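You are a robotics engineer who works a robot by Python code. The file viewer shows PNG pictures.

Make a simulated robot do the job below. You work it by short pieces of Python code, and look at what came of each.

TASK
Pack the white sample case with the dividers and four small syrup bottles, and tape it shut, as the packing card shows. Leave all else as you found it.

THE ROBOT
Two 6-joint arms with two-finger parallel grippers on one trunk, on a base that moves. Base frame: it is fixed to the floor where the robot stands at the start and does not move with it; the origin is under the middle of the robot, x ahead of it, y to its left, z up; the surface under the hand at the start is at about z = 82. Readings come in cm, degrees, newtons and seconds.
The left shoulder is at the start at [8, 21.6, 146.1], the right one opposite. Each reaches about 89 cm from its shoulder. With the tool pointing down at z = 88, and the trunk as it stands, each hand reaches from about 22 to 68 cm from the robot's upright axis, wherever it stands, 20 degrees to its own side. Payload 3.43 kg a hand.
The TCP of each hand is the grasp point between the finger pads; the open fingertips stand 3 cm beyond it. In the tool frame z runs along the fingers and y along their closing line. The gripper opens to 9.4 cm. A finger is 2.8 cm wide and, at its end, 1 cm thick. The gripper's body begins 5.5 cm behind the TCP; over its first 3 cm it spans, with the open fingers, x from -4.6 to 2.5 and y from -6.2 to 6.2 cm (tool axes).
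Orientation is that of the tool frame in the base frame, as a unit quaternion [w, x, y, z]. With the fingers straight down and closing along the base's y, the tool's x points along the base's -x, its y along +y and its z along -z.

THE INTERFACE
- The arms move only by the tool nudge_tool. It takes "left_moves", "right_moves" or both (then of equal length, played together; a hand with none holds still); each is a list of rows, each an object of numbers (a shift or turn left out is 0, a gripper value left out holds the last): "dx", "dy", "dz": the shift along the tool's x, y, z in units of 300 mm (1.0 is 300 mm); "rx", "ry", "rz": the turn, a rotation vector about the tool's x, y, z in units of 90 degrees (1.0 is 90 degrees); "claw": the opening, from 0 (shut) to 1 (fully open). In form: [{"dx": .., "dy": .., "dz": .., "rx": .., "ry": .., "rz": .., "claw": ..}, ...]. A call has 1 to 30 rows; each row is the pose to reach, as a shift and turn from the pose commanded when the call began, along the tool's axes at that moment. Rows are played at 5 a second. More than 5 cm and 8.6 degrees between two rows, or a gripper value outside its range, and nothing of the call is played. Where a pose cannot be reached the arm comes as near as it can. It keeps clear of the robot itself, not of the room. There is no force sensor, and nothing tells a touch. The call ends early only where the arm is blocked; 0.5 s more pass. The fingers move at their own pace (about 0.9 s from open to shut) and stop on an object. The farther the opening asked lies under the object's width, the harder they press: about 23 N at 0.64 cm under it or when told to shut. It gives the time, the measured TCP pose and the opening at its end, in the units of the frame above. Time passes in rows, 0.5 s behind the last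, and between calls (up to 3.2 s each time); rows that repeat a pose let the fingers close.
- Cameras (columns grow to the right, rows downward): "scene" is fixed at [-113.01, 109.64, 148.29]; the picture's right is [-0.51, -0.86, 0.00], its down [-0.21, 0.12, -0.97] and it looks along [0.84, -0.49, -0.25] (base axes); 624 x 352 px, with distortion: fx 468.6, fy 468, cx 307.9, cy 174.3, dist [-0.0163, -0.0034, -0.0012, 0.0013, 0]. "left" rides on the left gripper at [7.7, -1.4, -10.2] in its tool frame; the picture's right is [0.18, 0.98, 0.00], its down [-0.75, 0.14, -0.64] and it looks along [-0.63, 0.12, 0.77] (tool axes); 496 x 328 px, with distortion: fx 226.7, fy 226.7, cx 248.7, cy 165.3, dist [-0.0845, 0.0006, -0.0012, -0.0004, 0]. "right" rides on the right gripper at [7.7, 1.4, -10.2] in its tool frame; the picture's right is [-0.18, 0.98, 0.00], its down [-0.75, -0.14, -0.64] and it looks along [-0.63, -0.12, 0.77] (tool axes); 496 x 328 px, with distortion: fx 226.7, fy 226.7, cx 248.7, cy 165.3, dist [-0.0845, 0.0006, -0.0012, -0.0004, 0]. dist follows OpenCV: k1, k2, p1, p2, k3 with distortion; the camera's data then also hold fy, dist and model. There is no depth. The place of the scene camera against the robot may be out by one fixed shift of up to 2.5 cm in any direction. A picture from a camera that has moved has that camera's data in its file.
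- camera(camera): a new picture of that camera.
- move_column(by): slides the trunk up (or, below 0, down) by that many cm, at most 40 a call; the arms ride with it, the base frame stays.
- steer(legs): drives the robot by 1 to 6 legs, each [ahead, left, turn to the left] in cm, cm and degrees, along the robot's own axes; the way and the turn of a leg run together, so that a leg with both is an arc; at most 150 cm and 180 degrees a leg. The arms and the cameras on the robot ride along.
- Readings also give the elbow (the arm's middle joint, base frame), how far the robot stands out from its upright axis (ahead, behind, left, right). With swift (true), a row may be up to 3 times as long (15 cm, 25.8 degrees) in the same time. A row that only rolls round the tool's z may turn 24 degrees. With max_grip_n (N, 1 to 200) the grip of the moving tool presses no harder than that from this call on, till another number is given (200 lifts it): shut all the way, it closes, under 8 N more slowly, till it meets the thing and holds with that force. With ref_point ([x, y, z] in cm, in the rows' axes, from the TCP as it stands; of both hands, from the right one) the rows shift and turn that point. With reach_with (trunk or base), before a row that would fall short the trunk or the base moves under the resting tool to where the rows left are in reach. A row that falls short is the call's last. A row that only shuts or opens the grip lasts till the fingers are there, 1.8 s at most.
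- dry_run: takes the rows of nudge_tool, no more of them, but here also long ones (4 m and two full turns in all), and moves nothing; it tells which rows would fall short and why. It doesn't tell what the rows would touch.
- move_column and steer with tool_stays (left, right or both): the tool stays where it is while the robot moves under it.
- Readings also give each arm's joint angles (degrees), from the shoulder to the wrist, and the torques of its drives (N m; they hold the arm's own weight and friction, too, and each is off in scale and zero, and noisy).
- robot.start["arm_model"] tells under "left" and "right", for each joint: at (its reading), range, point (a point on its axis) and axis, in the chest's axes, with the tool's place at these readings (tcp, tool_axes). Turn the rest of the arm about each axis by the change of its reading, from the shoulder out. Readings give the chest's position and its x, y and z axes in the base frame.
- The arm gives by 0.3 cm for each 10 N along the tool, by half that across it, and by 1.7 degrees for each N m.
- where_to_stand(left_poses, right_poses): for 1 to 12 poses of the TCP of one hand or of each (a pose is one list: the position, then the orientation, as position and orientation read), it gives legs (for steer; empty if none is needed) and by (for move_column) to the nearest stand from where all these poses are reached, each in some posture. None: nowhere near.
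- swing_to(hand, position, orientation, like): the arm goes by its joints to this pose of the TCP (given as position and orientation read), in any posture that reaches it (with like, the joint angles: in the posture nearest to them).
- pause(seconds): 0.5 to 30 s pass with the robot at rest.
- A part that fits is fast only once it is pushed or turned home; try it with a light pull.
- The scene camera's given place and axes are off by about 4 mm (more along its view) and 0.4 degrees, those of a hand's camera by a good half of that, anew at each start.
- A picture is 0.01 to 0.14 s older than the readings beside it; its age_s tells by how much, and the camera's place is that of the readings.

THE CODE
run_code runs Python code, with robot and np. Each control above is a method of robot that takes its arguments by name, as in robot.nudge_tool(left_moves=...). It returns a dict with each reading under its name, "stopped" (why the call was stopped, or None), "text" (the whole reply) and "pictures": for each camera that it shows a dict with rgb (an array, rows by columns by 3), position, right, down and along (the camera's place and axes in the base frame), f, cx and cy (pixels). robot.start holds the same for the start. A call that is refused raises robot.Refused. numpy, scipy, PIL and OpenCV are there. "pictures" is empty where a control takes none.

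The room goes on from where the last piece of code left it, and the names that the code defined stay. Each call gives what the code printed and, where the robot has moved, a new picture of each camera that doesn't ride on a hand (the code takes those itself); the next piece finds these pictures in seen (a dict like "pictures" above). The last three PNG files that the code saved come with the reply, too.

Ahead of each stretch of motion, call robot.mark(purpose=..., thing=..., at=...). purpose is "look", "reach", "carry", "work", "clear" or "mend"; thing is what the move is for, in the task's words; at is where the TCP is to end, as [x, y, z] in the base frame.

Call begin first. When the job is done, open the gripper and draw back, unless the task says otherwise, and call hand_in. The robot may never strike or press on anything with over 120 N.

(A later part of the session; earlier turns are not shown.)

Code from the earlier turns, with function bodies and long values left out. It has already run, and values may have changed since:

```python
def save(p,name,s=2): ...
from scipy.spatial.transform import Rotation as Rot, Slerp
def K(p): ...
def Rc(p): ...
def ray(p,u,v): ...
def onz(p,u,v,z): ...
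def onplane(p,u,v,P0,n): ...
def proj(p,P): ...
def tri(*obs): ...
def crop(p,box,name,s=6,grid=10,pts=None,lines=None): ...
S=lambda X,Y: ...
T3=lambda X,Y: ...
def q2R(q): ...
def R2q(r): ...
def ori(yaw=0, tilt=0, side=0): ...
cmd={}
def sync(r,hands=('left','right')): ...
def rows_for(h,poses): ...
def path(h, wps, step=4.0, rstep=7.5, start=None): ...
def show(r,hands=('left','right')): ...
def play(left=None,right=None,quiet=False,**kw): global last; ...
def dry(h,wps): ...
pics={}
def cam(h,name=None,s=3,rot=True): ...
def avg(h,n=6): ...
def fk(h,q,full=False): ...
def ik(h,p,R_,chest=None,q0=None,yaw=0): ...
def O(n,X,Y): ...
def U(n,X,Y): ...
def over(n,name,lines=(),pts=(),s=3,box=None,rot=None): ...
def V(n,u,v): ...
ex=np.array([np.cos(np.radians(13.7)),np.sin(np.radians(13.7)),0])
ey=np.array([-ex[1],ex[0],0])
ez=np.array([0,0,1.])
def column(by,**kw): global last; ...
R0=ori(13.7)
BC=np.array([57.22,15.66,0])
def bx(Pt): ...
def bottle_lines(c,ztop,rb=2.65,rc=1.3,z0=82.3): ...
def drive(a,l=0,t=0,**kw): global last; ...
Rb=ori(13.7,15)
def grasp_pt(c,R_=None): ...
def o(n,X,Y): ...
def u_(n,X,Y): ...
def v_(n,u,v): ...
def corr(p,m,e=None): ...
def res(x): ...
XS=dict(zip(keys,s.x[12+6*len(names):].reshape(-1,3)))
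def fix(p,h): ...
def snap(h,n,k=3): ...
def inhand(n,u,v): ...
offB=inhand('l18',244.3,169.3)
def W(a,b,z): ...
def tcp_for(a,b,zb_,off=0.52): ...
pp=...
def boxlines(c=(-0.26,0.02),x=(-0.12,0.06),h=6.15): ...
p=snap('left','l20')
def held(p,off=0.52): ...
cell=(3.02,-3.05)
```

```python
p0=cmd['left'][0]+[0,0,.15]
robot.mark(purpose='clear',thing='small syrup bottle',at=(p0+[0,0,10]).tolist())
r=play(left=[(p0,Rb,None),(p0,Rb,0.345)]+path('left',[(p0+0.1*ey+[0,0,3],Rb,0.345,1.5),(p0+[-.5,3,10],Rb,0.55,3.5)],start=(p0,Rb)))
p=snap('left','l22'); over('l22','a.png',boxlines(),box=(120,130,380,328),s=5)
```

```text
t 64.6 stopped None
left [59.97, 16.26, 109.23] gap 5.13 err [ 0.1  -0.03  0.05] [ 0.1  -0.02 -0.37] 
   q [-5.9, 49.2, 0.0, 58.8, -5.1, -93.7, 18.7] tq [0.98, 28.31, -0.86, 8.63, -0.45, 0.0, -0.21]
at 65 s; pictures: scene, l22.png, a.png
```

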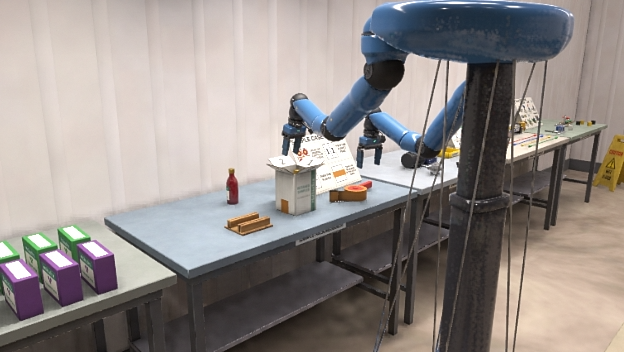

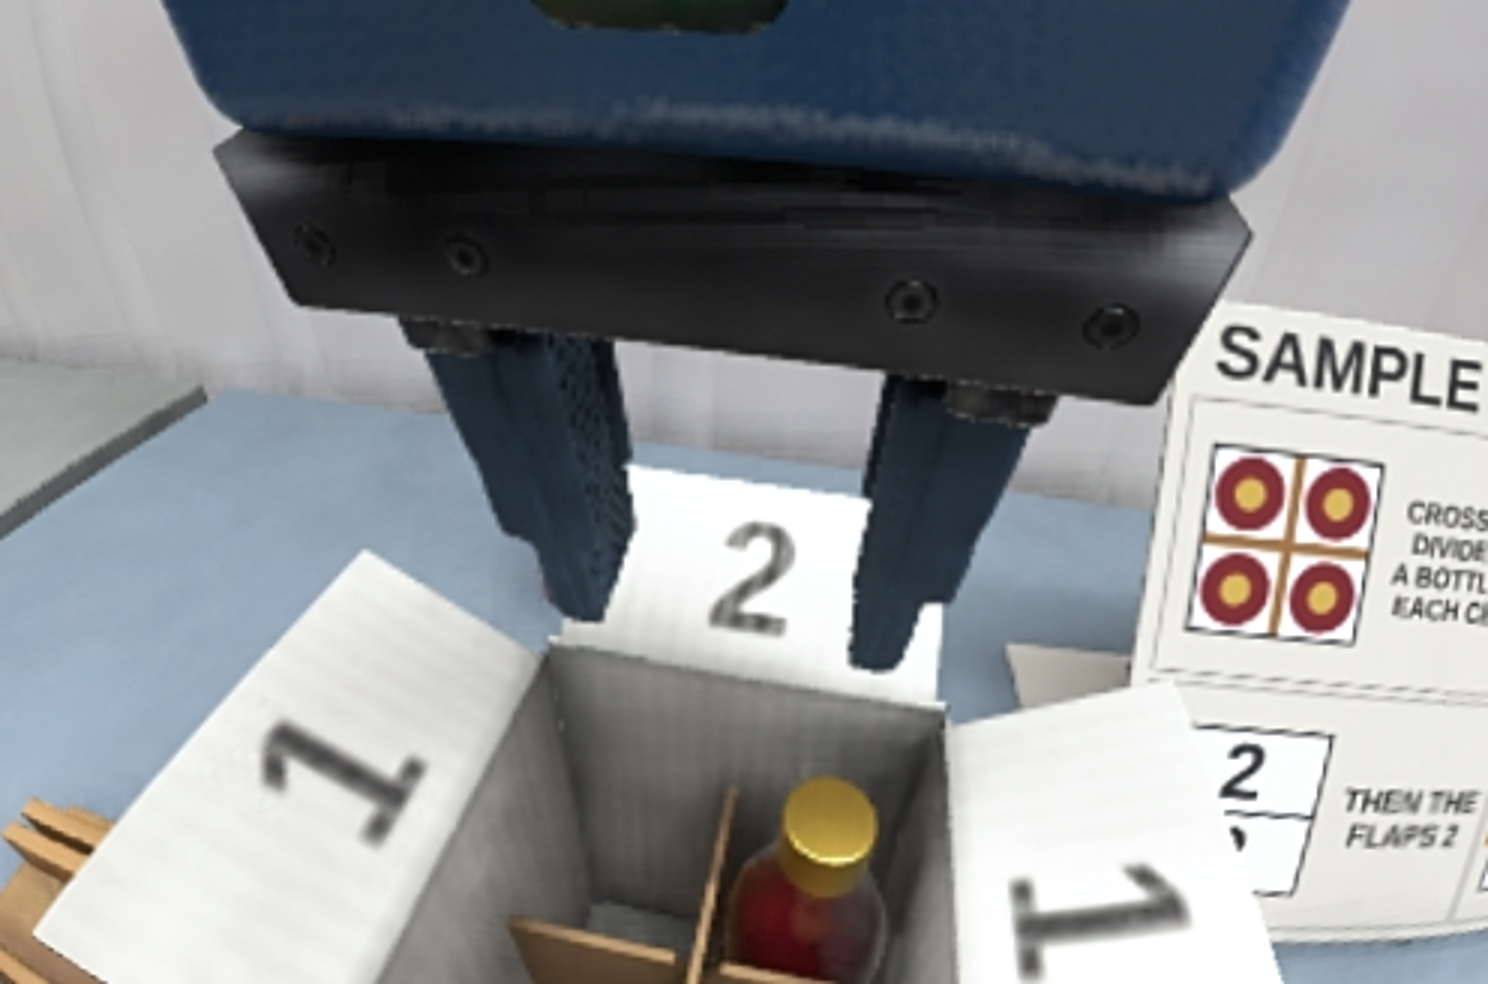

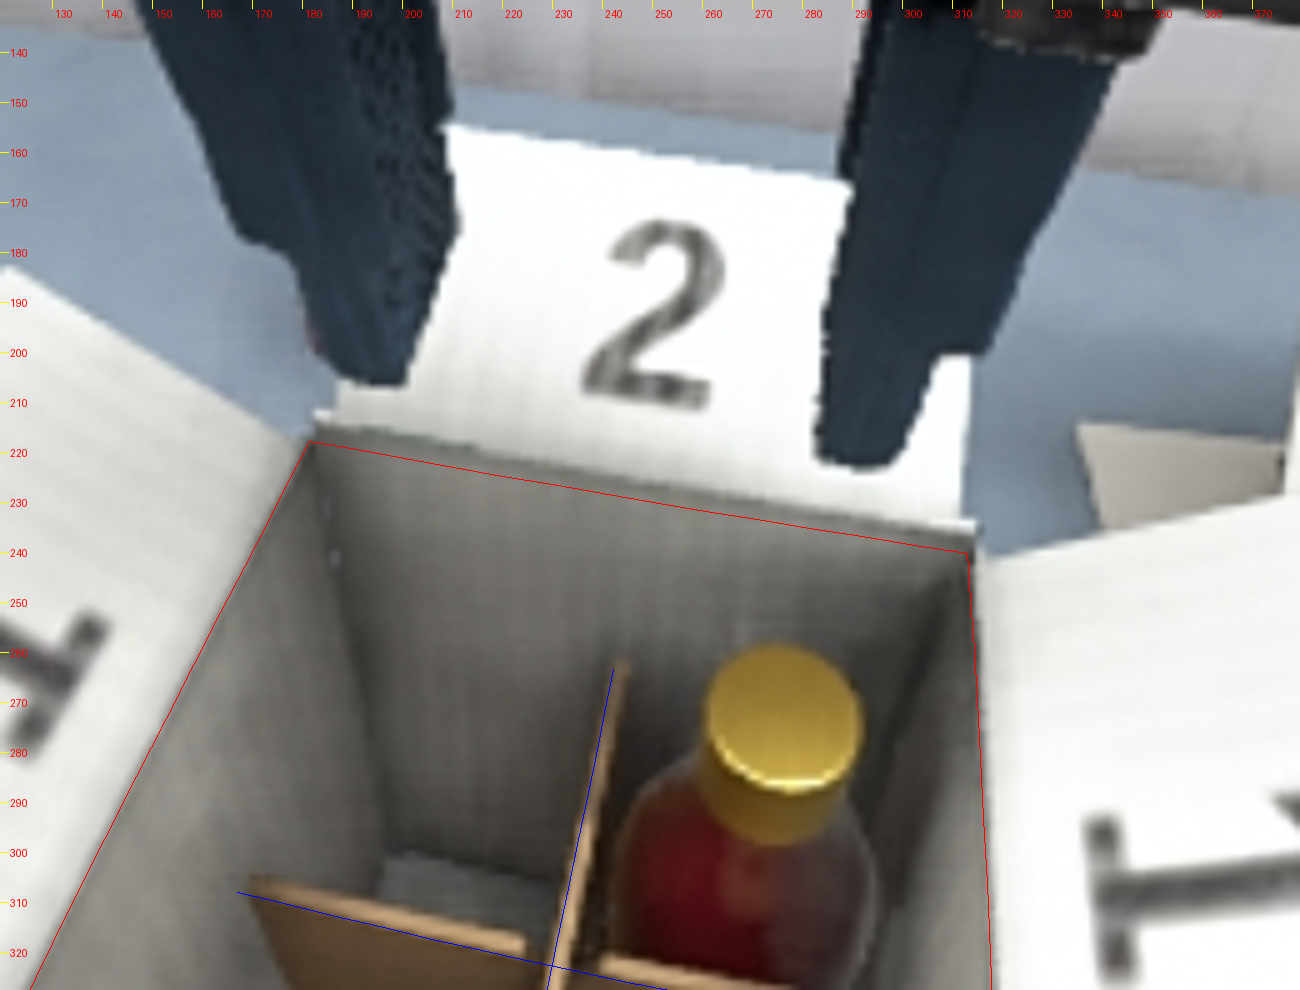

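```python
GA=grasp_pt([79.6,36.1])
robot.mark(purpose='reach',thing='small syrup bottle',at=GA.tolist())
z0=cmd['left'][0][2]; r=drive(21); cmd['left'][0][2]=z0+.05
cmd['left'][1]=Rot.from_euler('z',(q2R(r['left_orientation'])*Rb.inv()).as_rotvec(degrees=True)[2],degrees=True)*Rb
print(ik('left',GA,Rb))
r=play(left=path('left',[(GA+[0,-6,8],Rb,0.55),(GA+[0,0,5],Rb,0.55,3)]))
snap('left','l23')
over('l23','a.png',bottle_lines([79.6,36.1],98.14,rc=1.35)[32:],box=(180,150,320,300),s=7)
```

```text
base [6.5, -0.03, -0.4] chest [6.39, 0.07, 143.65] None
t 67.6 stopped None
left [80.56, 16.03, 109.4] gap 5.13 err [0. 0. 0.] [ 0.21 -0.01 -0.35] 
   q [-5.9, 49.2, 0.0, 58.7, -5.2, -93.7, 18.7] tq [0.26, 27.31, -0.91, 8.55, -0.4, 0.05, -0.14]
right [67.18, -15.57, 103.12] gap 9.4 err [0. 0. 0.] [ 0.14 -0.11 -0.45] 
   q [-7.0, 30.0, 0.0, 83.9, -0.2, -109.8, 1.6] tq [-1.23, 17.62, -0.75, 7.53, -0.39, 0.25, 0.17]
(array([ 12.4 ,  48.03,   0.  ,  41.7 ,  -0.35, -74.75,   1.35]), np.float64(2.6427155517864518e-12))
t 69.9 stopped None
left [79.13, 36.16, 103.67] gap 5.13 err [-0.12  0.15  0.12] [0.03 0.07 0.1 ] 
   q [13.1, 46.9, 0.0, 53.1, -0.3, -84.9, 1.1] tq [0.32, 27.92, -0.83, 8.33, -0.32, 0.11, -0.14]
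at 70 s; pictures: scene, l23.png, a.png
```

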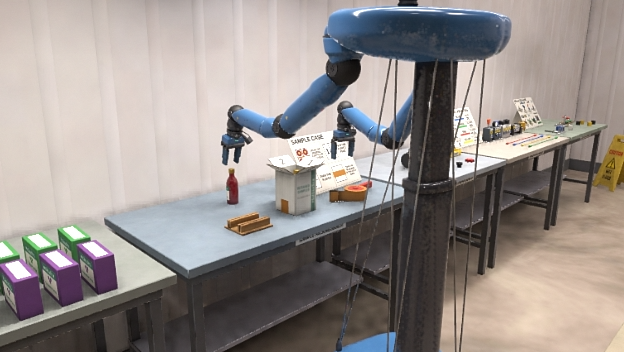

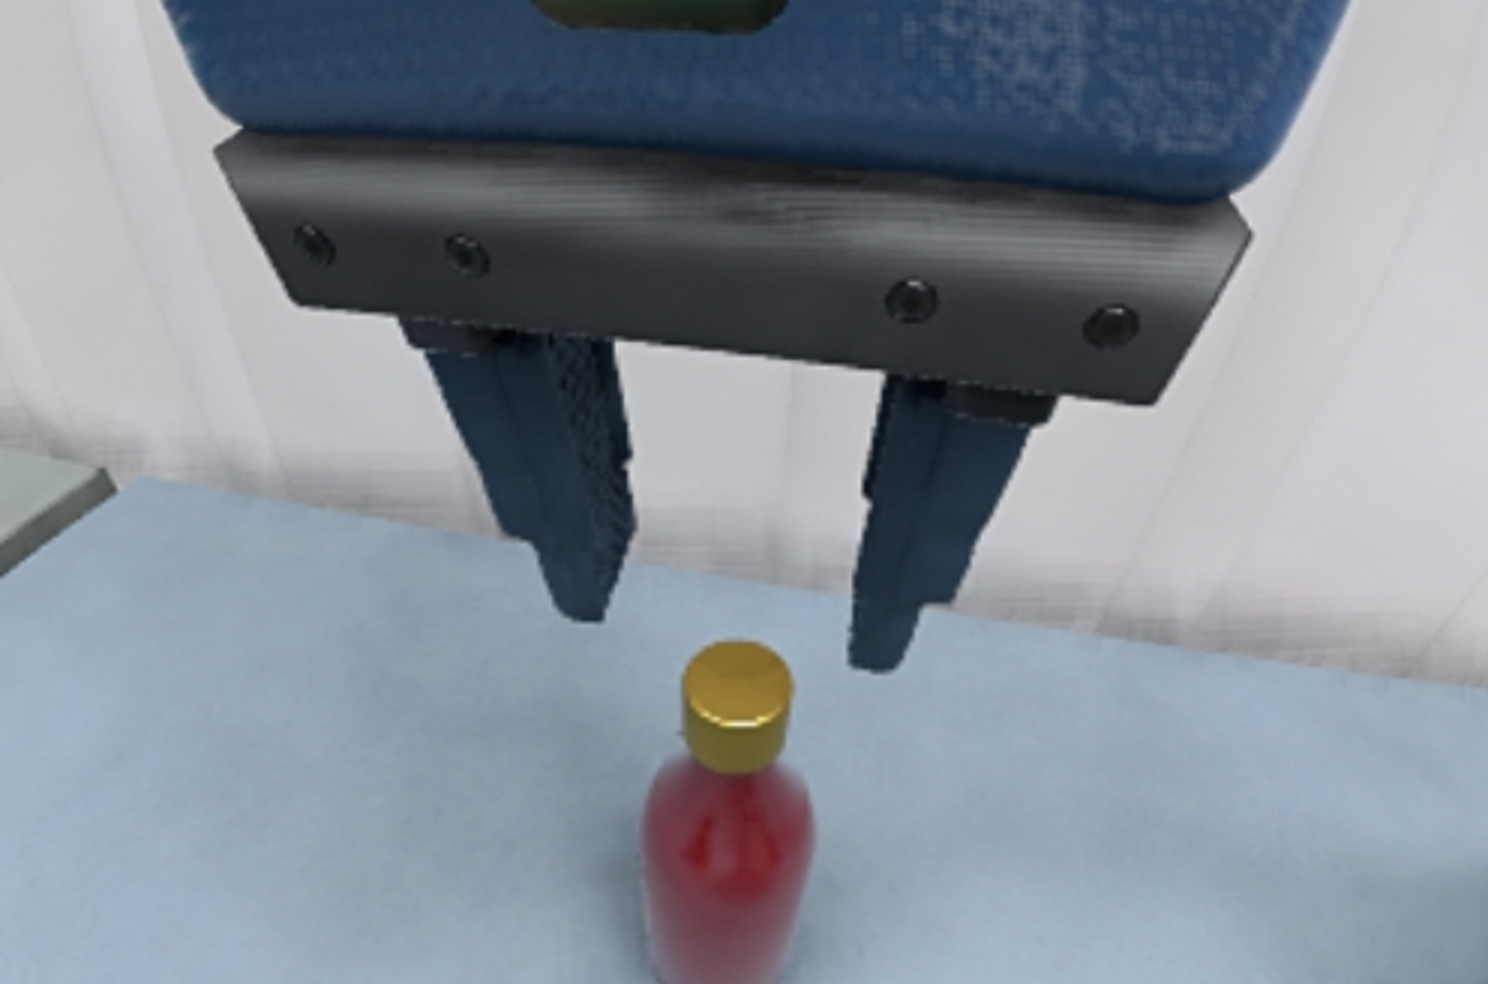

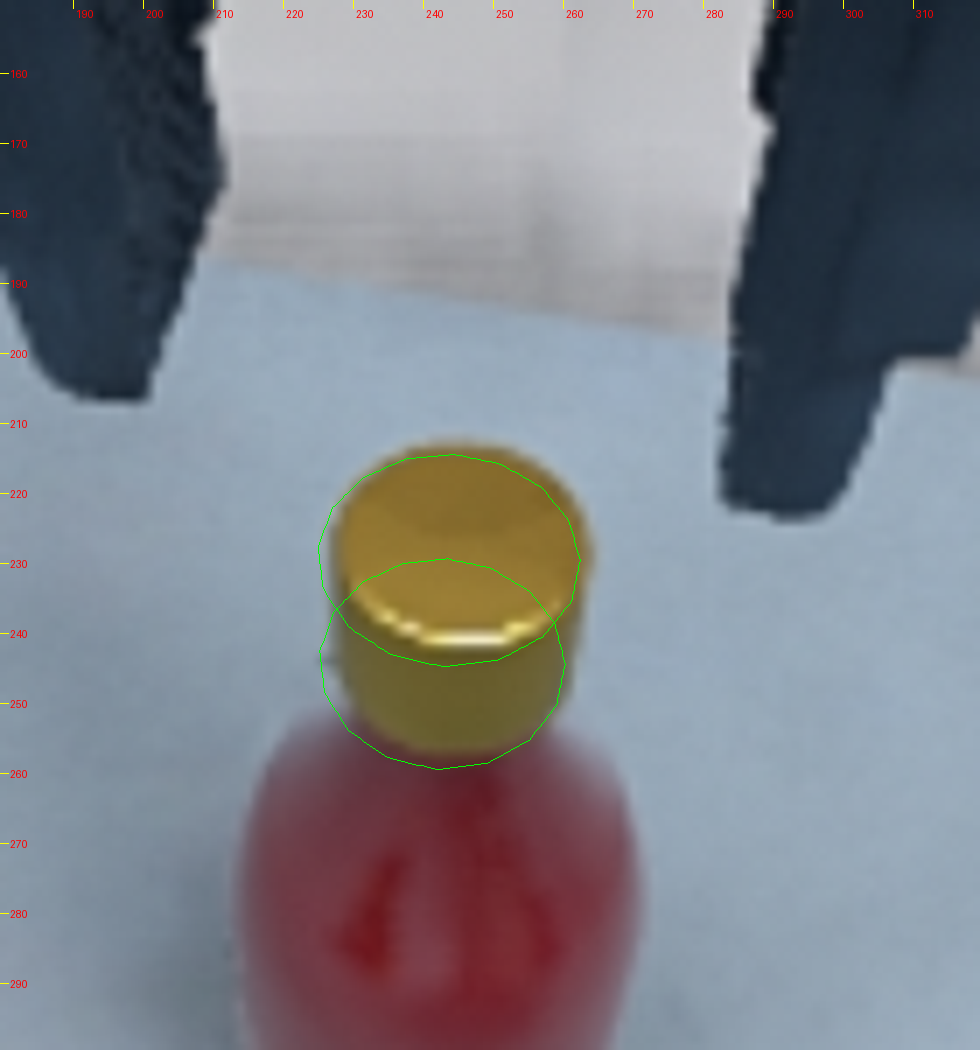

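```python
def pick(n,u,v,R_,name):
    c=onz(*V(n,u,v),98.14); err=pics[n]['tcp']-cmd['left'][0]; err[2]=0
    G_=grasp_pt(c-err,R_); print(c,err,G_)
    r=play(left=path('left',[(G_+[0,0,3],R_,0.5,2),(G_,R_,0.5,1.5)])+[(G_,R_,0.0)])
    snap('left',name); return G_
def redrive(a,l=0,t=0,R_=None):
    z0=cmd['left'][0][2]; Ro=cmd['left'][1]; r=drive(a,l,t); cmd['left'][0][2]=z0
    cmd['left'][1]=Rot.from_euler('z',(q2R(r['left_orientation'])*Ro.inv()).as_rotvec(degrees=True)[2],degrees=True)*Ro
    return r
GA=pick('l23',245.4,227.3,Rb,'l24')
robot.mark(purpose='carry',thing='small syrup bottle',at=tcp_for(2.95,3.2,82.9).tolist())
up=np.array([GA[0],GA[1]-9,121.5]); print(ik('left',up,Rb))
r=play(left=path('left',[(GA+[0,0,2],Rb,None,1),(GA+[0,0,8],Rb,None,3),(up,Rb,None,3.5)]))
r=redrive(-20)
p=snap('left','l25')
```

```text
[79.76 36.04 98.14] [-0.12  0.15  0.  ] [79.53 35.81 98.55]
t 72.1 stopped None
left [79.59, 35.98, 98.83] gap 2.62 err [0.06 0.17 0.28] [-0.08  0.05  0.08] 
   q [12.9, 48.3, 0.0, 41.5, -0.3, -74.7, 1.5] tq [0.29, 26.57, -0.93, 8.19, -0.26, 0.05, -0.25]
(array([   3.83,   55.41,    0.  ,   69.39,   -2.7 , -110.01,    8.62]), np.float64(1.551926243860758e-14))
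t 75.0 stopped None
left [79.63, 26.83, 121.46] gap 2.62 err [ 0.1   0.02 -0.04] [0.03 0.07 0.1 ] 
   q [4.3, 55.1, 0.0, 70.2, -2.7, -110.5, 8.6] tq [1.13, 32.56, -0.91, 9.71, -0.36, 0.26, -0.2]
base [-13.66, 0.14, -0.5] chest [-13.74, 0.11, 143.69] None
t 77.2 stopped None
left [59.41, 26.93, 121.49] gap 2.62 err [0. 0. 0.] [ 0.06 -0.04 -0.02] 
   q [4.3, 55.1, 0.0, 70.2, -2.7, -110.5, 8.6] tq [0.6, 31.86, -0.92, 9.69, -0.35, 0.38, -0.21]
right [46.96, -15.59, 103.31] gap 9.4 err [0. 0. 0.] [ 0.14 -0.11 -0.57] 
   q [-7.0, 30.0, 0.0, 83.9, -0.2, -109.8, 1.6] tq [-1.26, 17.83, -0.65, 7.42, -0.39, 0.29, 0.17]
at 77 s; pictures: scene, l24.png, l25.png
```

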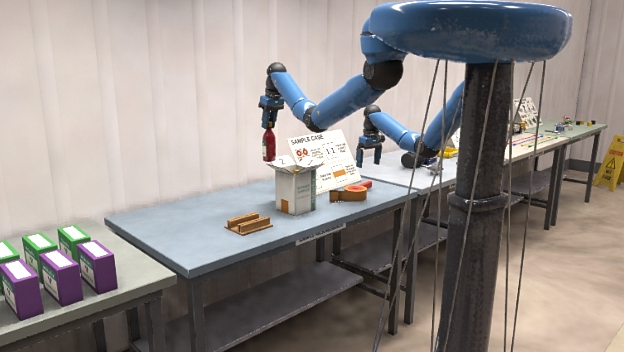

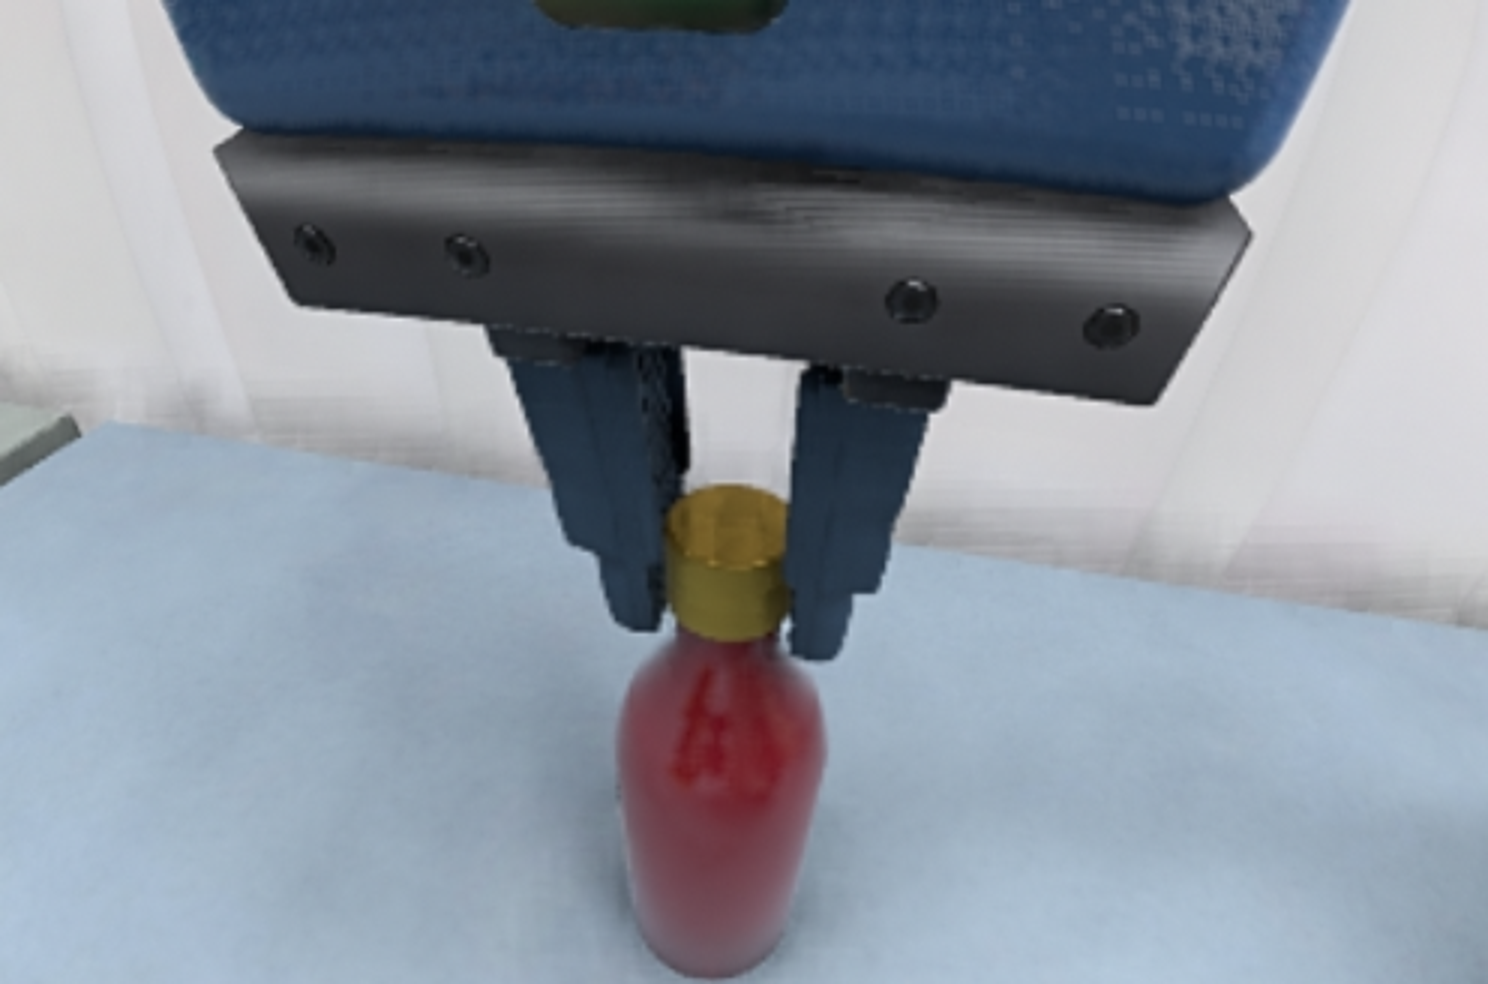

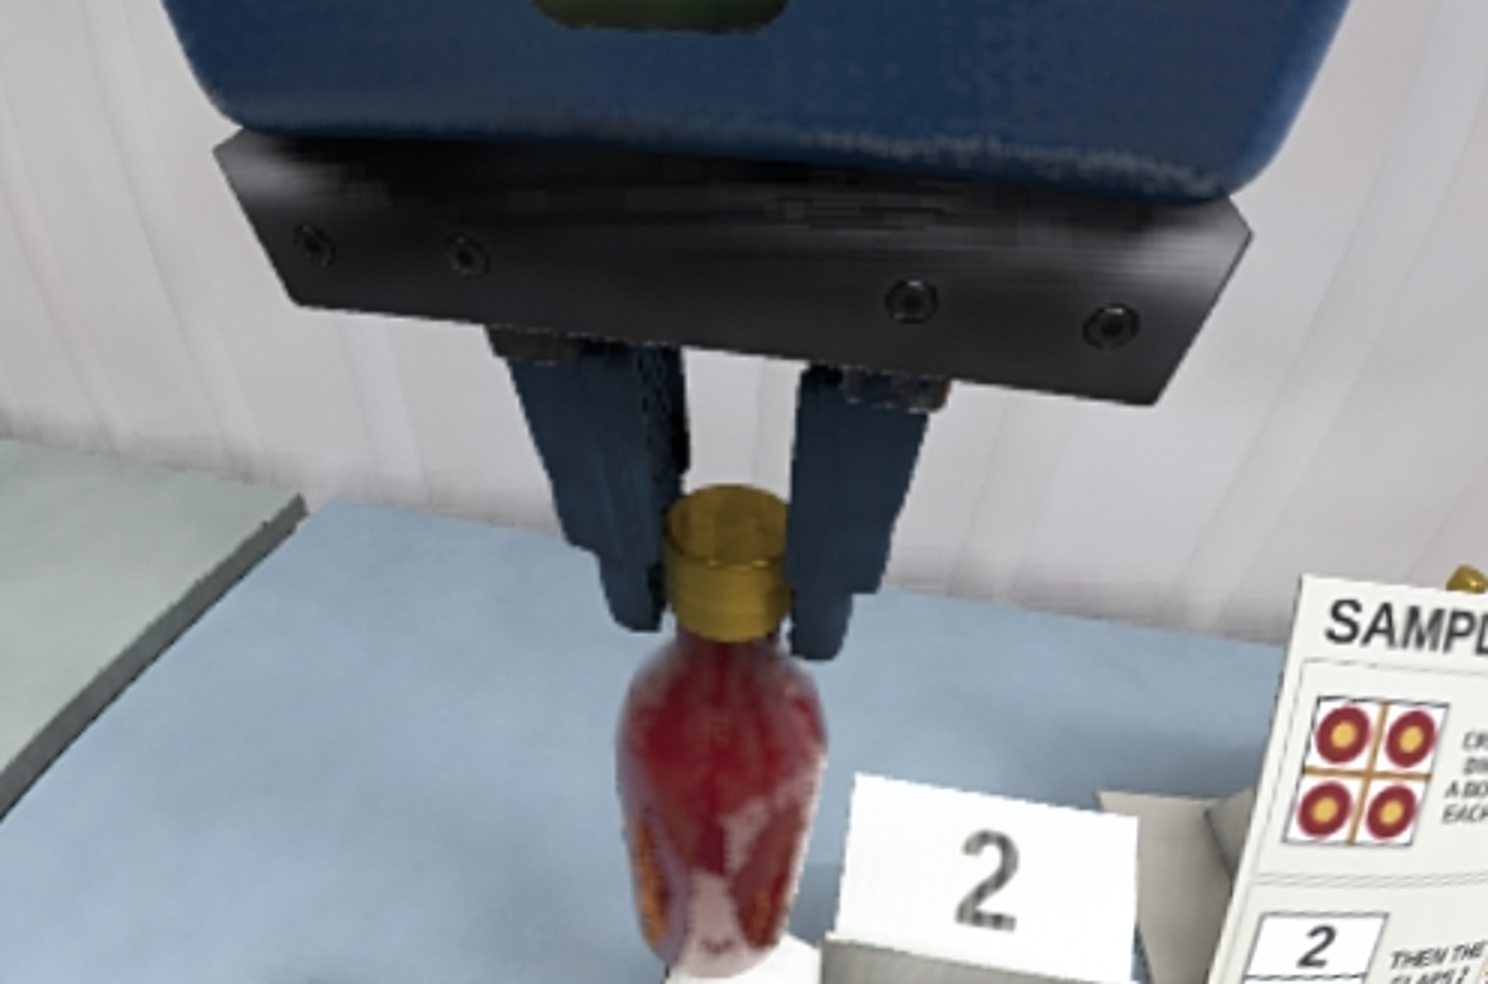

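```python
def tcp_for(a,b,zb_,off=0.25): return W(a-off,b,zb_+16.42)
pp=path('left',[(tcp_for(2.4,4.5,104.8),Rb),(tcp_for(2.5,2.7,101),Rb,None,2.5),(tcp_for(2.95,3.1,96.3),Rb,None,1.5)],step=3)
print([round(float(ik('left',p_,R_)[1]),2) for p_,R_,c in pp],ik('left',tcp_for(2.95,3.1,82.9),Rb))
r=play(left=pp)
p=snap('left','l26')
def held(p,off=0.25): 
    c=p['tcp']+off*ex; return bottle_lines(c,p['tcp'][2]-.36,rb=2.72,rc=1.35,z0=p['tcp'][2]-16.42)[:16]
def boxlines(c=(-0.2,0.0),x=(-0.1,0.03),h=6.15,zt=94.85):
    L_=[]
    q=[(-1,-1),(1,-1),(1,1),(-1,1)]
    for i in range(4):
        a,b=q[i],q[(i+1)%4]; L_.append((W(c[0]+h*a[0],c[1]+h*a[1],100.1),W(c[0]+h*b[0],c[1]+h*b[1],100.1),(255,0,0)))
    L_+=[(W(x[0]-5.83,x[1],zt),W(x[0]+5.83,x[1],zt),(0,0,255)),(W(x[0],x[1]-5.83,zt),W(x[0],x[1]+5.83,zt),(0,0,255))]
    return L_
over('l26','a.png',boxlines()+held(p),box=(160,200,360,328),s=7); print(bx(p['tcp']+.25*ex))
```

```text
[0.0, 0.0, 0.0, 0.0, 0.0, 0.0, 0.0, 0.0, 0.0] (array([ -3.46,  44.1 ,   0.  ,  50.46,  -4.44, -80.25,  17.36]), np.float64(1.984214195450794e-13))
t 79.6 stopped None
left [59.45, 19.24, 112.52] gap 2.62 err [ 0.34 -0.07 -0.2 ] [ 0.05  0.07 -0.02] 
   q [-3.0, 47.8, 0.0, 67.6, -4.5, -101.1, 15.8] tq [0.61, 32.15, -0.9, 10.62, -0.41, 0.27, -0.19]
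[  3.26   2.95 112.52]
at 80 s; pictures: scene, l26.png, a.png
```

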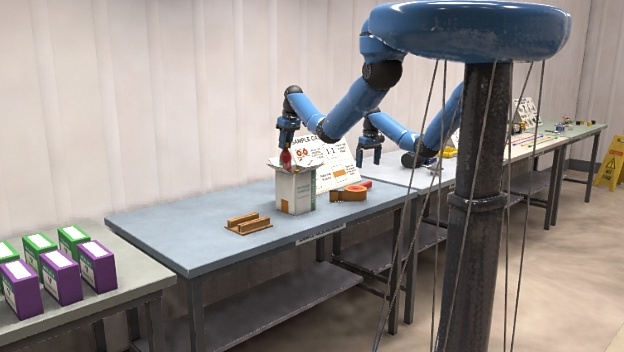

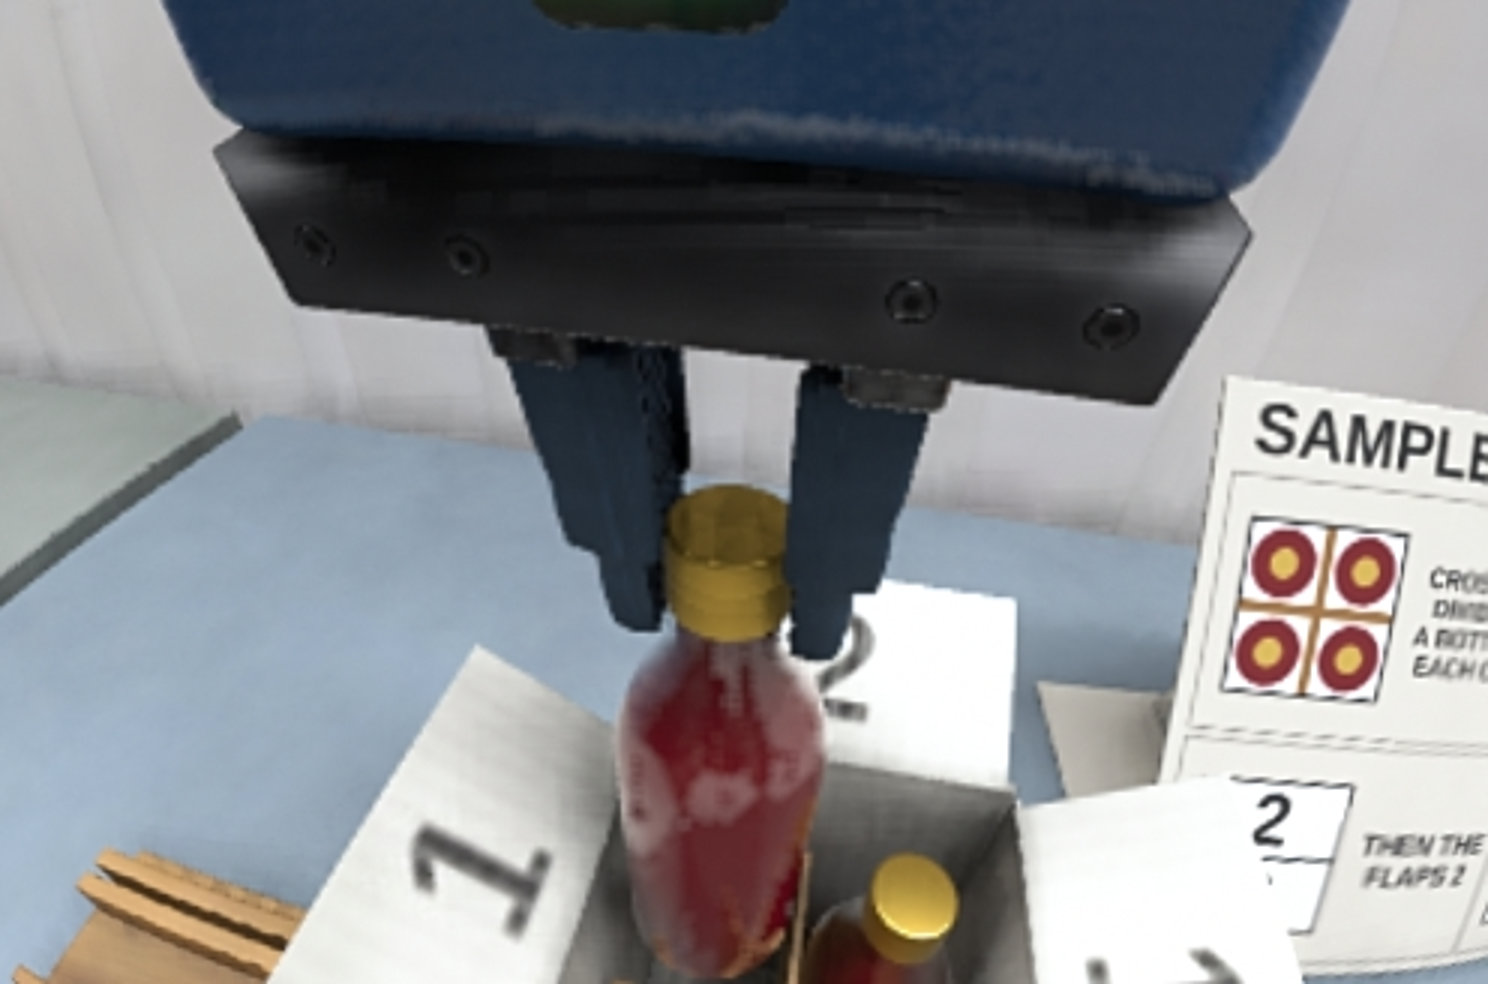

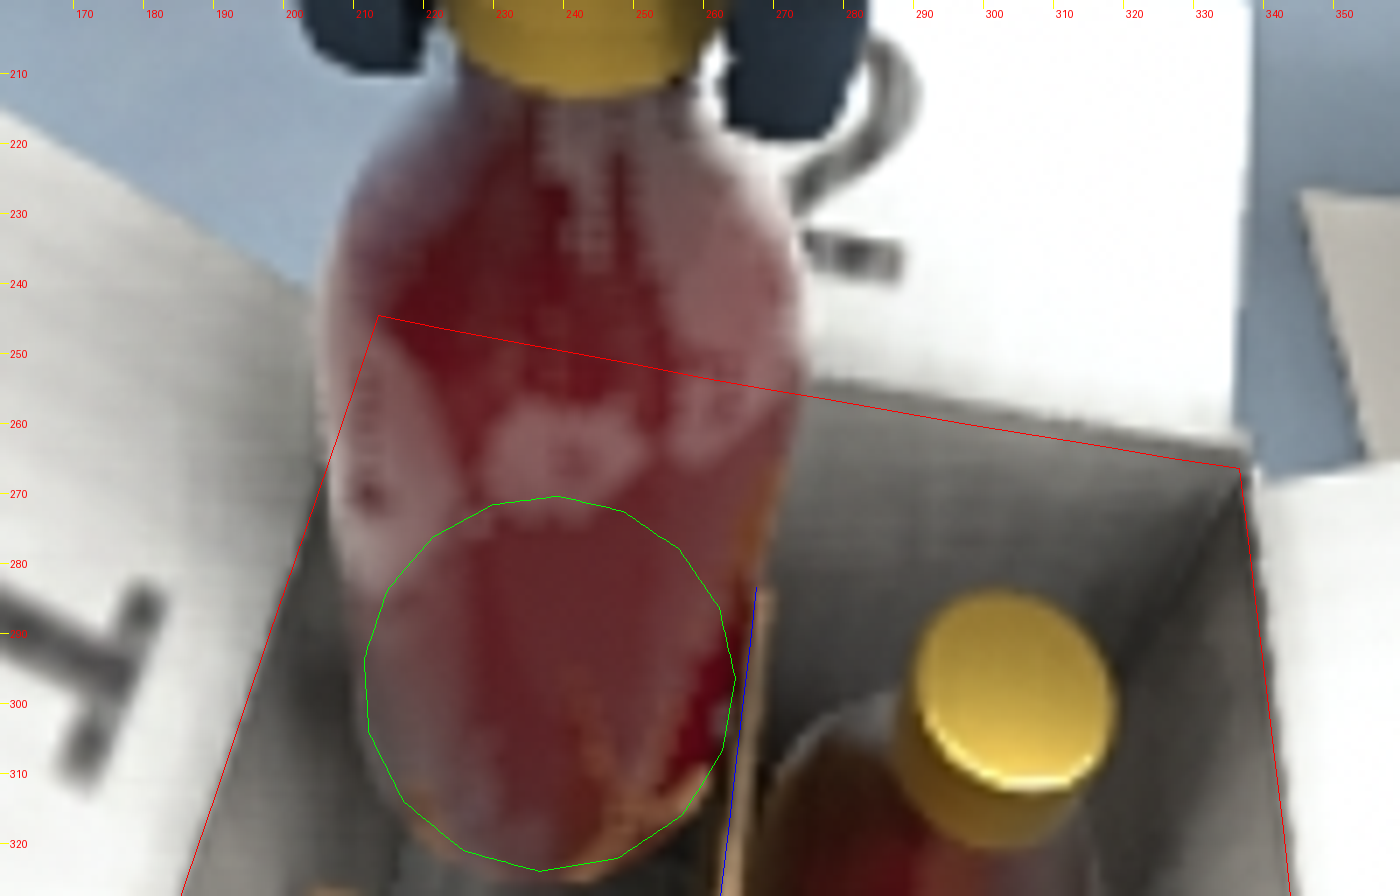

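```python
print(bx(onz(*V('l26',207,326.3),94.85)),bx(onz(*V('l26',265,322),94.85)))
def place(cell,f,R_,name):
    r=play(left=path('left',[(f(*cell,95.4),R_,None,1),(f(*cell,93),R_,None,0.8),(f(*cell,84.7),R_,None,2.2),(f(*cell,82.85),R_,None,0.9)]))
    snap('left',name); return r
r=place((2.8,3.22),tcp_for,Rb,'l27')
```

```text
[ 0.17  5.38 94.85] [ 1.7  -0.15 94.85]
t 82.1 stopped None
left [59.1, 19.28, 99.35] gap 2.62 err [ 0.17 -0.11  0.08] [-0.05 -0.06 -0.03] 
   q [-2.9, 42.9, 0.0, 53.0, -4.5, -81.5, 17.3] tq [0.15, 26.29, -0.77, 9.14, -0.41, 0.08, -0.12]
at 82 s; pictures: scene, l27.png
```

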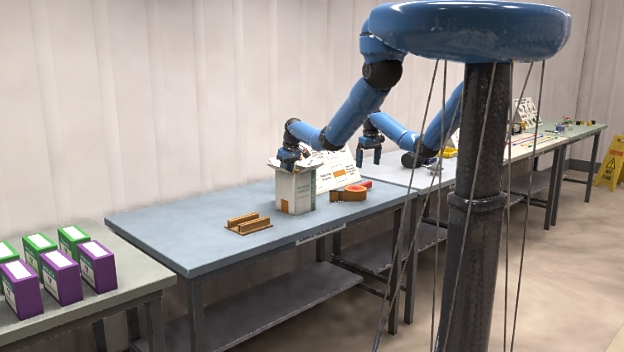

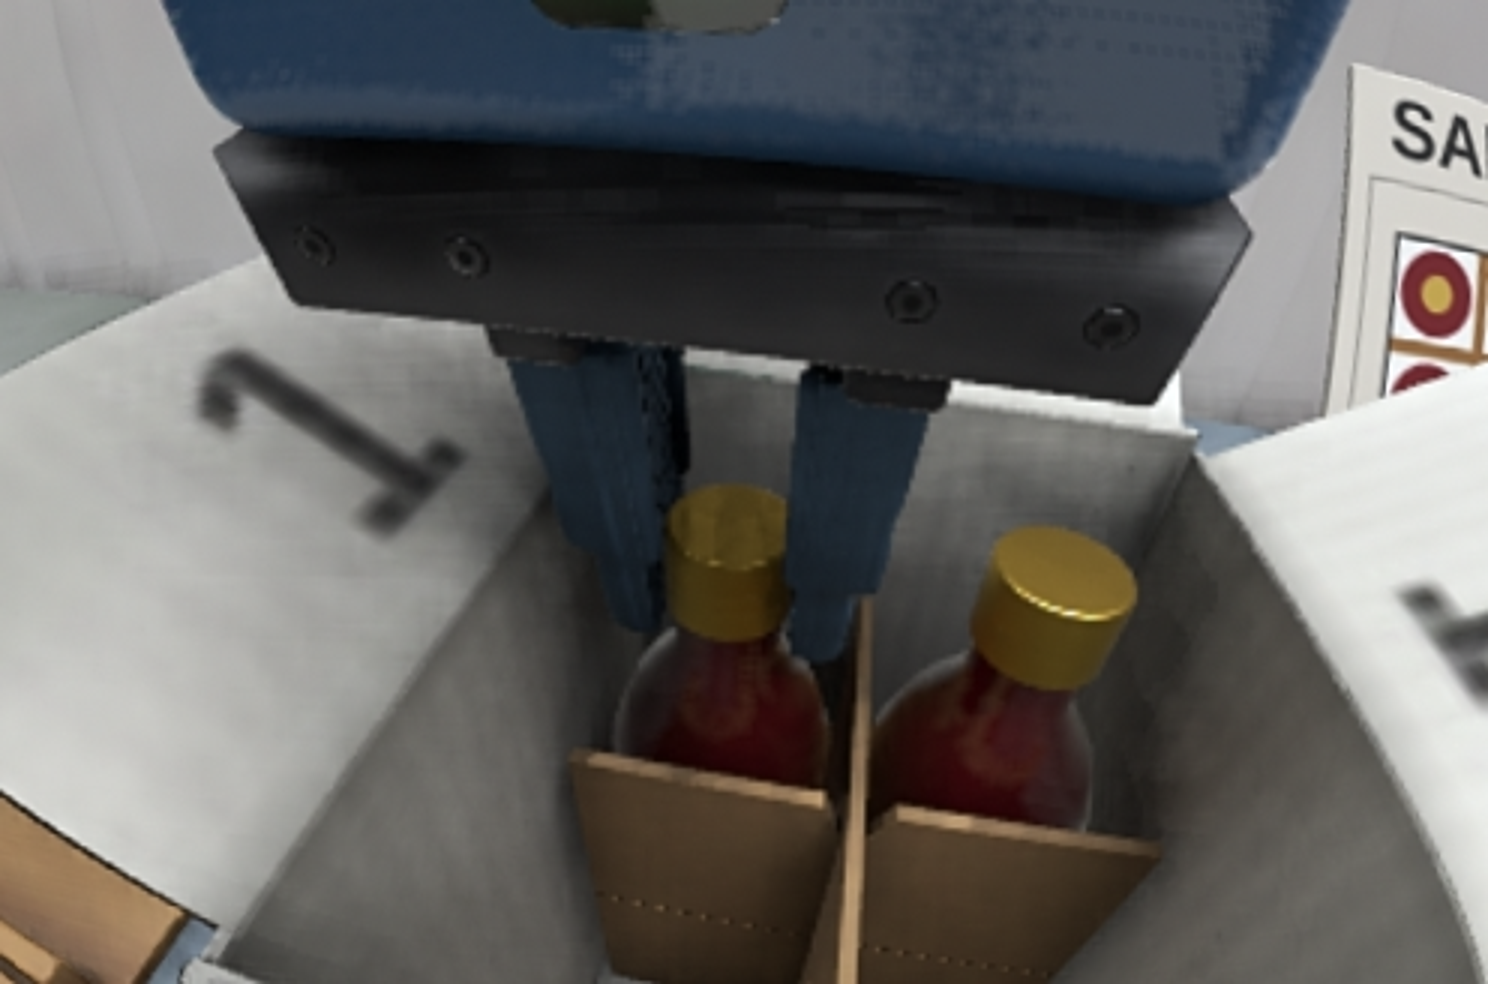

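```python
def release(R_,side,to):
    p0=cmd['left'][0]+[0,0,.05]
    robot.mark(purpose='clear',thing='small syrup bottle',at=(p0+to).tolist())
    return play(left=[(p0,R_,0.345)]+path('left',[(p0+0.1*side*ey+[0,0,3],R_,0.345,1.5),(p0+to,R_,0.55,3.5)],start=(p0,R_)))
r=release(Rb,-1,np.array([0,-3,10.]))
p=snap('left','l28')
GC=W(13.1,-3.0,99.0)
robot.mark(purpose='reach',thing='small syrup bottle',at=GC.tolist())
r=redrive(13.5)
print(ik('left',GC,R0))
r=play(left=path('left',[(GC+[0.3,0,8.5],R0,0.55)]))
p=snap('left','l29')
over('l29','a.png',bottle_lines(XS['C'],98.14,rc=1.35)[32:]+[(XS['flap2L'],XS['flap2R'],(255,0,0))],box=(150,150,350,328),s=6)
```

```text
t 84.9 stopped None
left [59.31, 16.42, 109.21] gap 5.13 err [ 0.38  0.03 -0.11] [ 0.09 -0.27 -0.02] 
   q [-5.7, 46.2, 0.0, 64.6, -5.2, -96.4, 18.8] tq [0.97, 27.27, -0.85, 7.92, -0.34, 0.1, -0.22]
base [-0.61, 0.15, -0.8] chest [-0.42, -0.01, 143.74] None
t 87.1 stopped None
left [72.45, 16.13, 109.41] gap 5.13 err [0. 0. 0.] [ 0.1  -0.27 -0.13] 
   q [-5.7, 46.3, 0.0, 64.4, -5.2, -96.5, 18.7] tq [0.72, 26.44, -0.89, 8.35, -0.36, 0.1, -0.17]
right [60.4, -15.88, 103.26] gap 9.4 err [0. 0. 0.] [ 0.14 -0.11 -0.69] 
   q [-7.0, 30.0, 0.0, 83.9, -0.2, -109.8, 1.6] tq [-1.41, 17.73, -0.81, 7.55, -0.4, 0.29, 0.15]
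(array([ -5.16,  56.42,   0.  ,  26.99,   0.01, -83.43,  18.86]), np.float64(2.417766011480642e-14))
t 88.2 stopped None
left [71.1, 15.94, 107.5] gap 5.13 err [0.14 0.09 0.  ] [ 0.1   0.13 -0.03] 
   q [-4.3, 54.0, 0.0, 47.5, 0.0, -101.5, 18.6] tq [0.08, 28.67, -0.74, 7.99, -0.34, -0.34, -0.21]
at 88 s; pictures: scene, l28.png, l29.png, a.png
```

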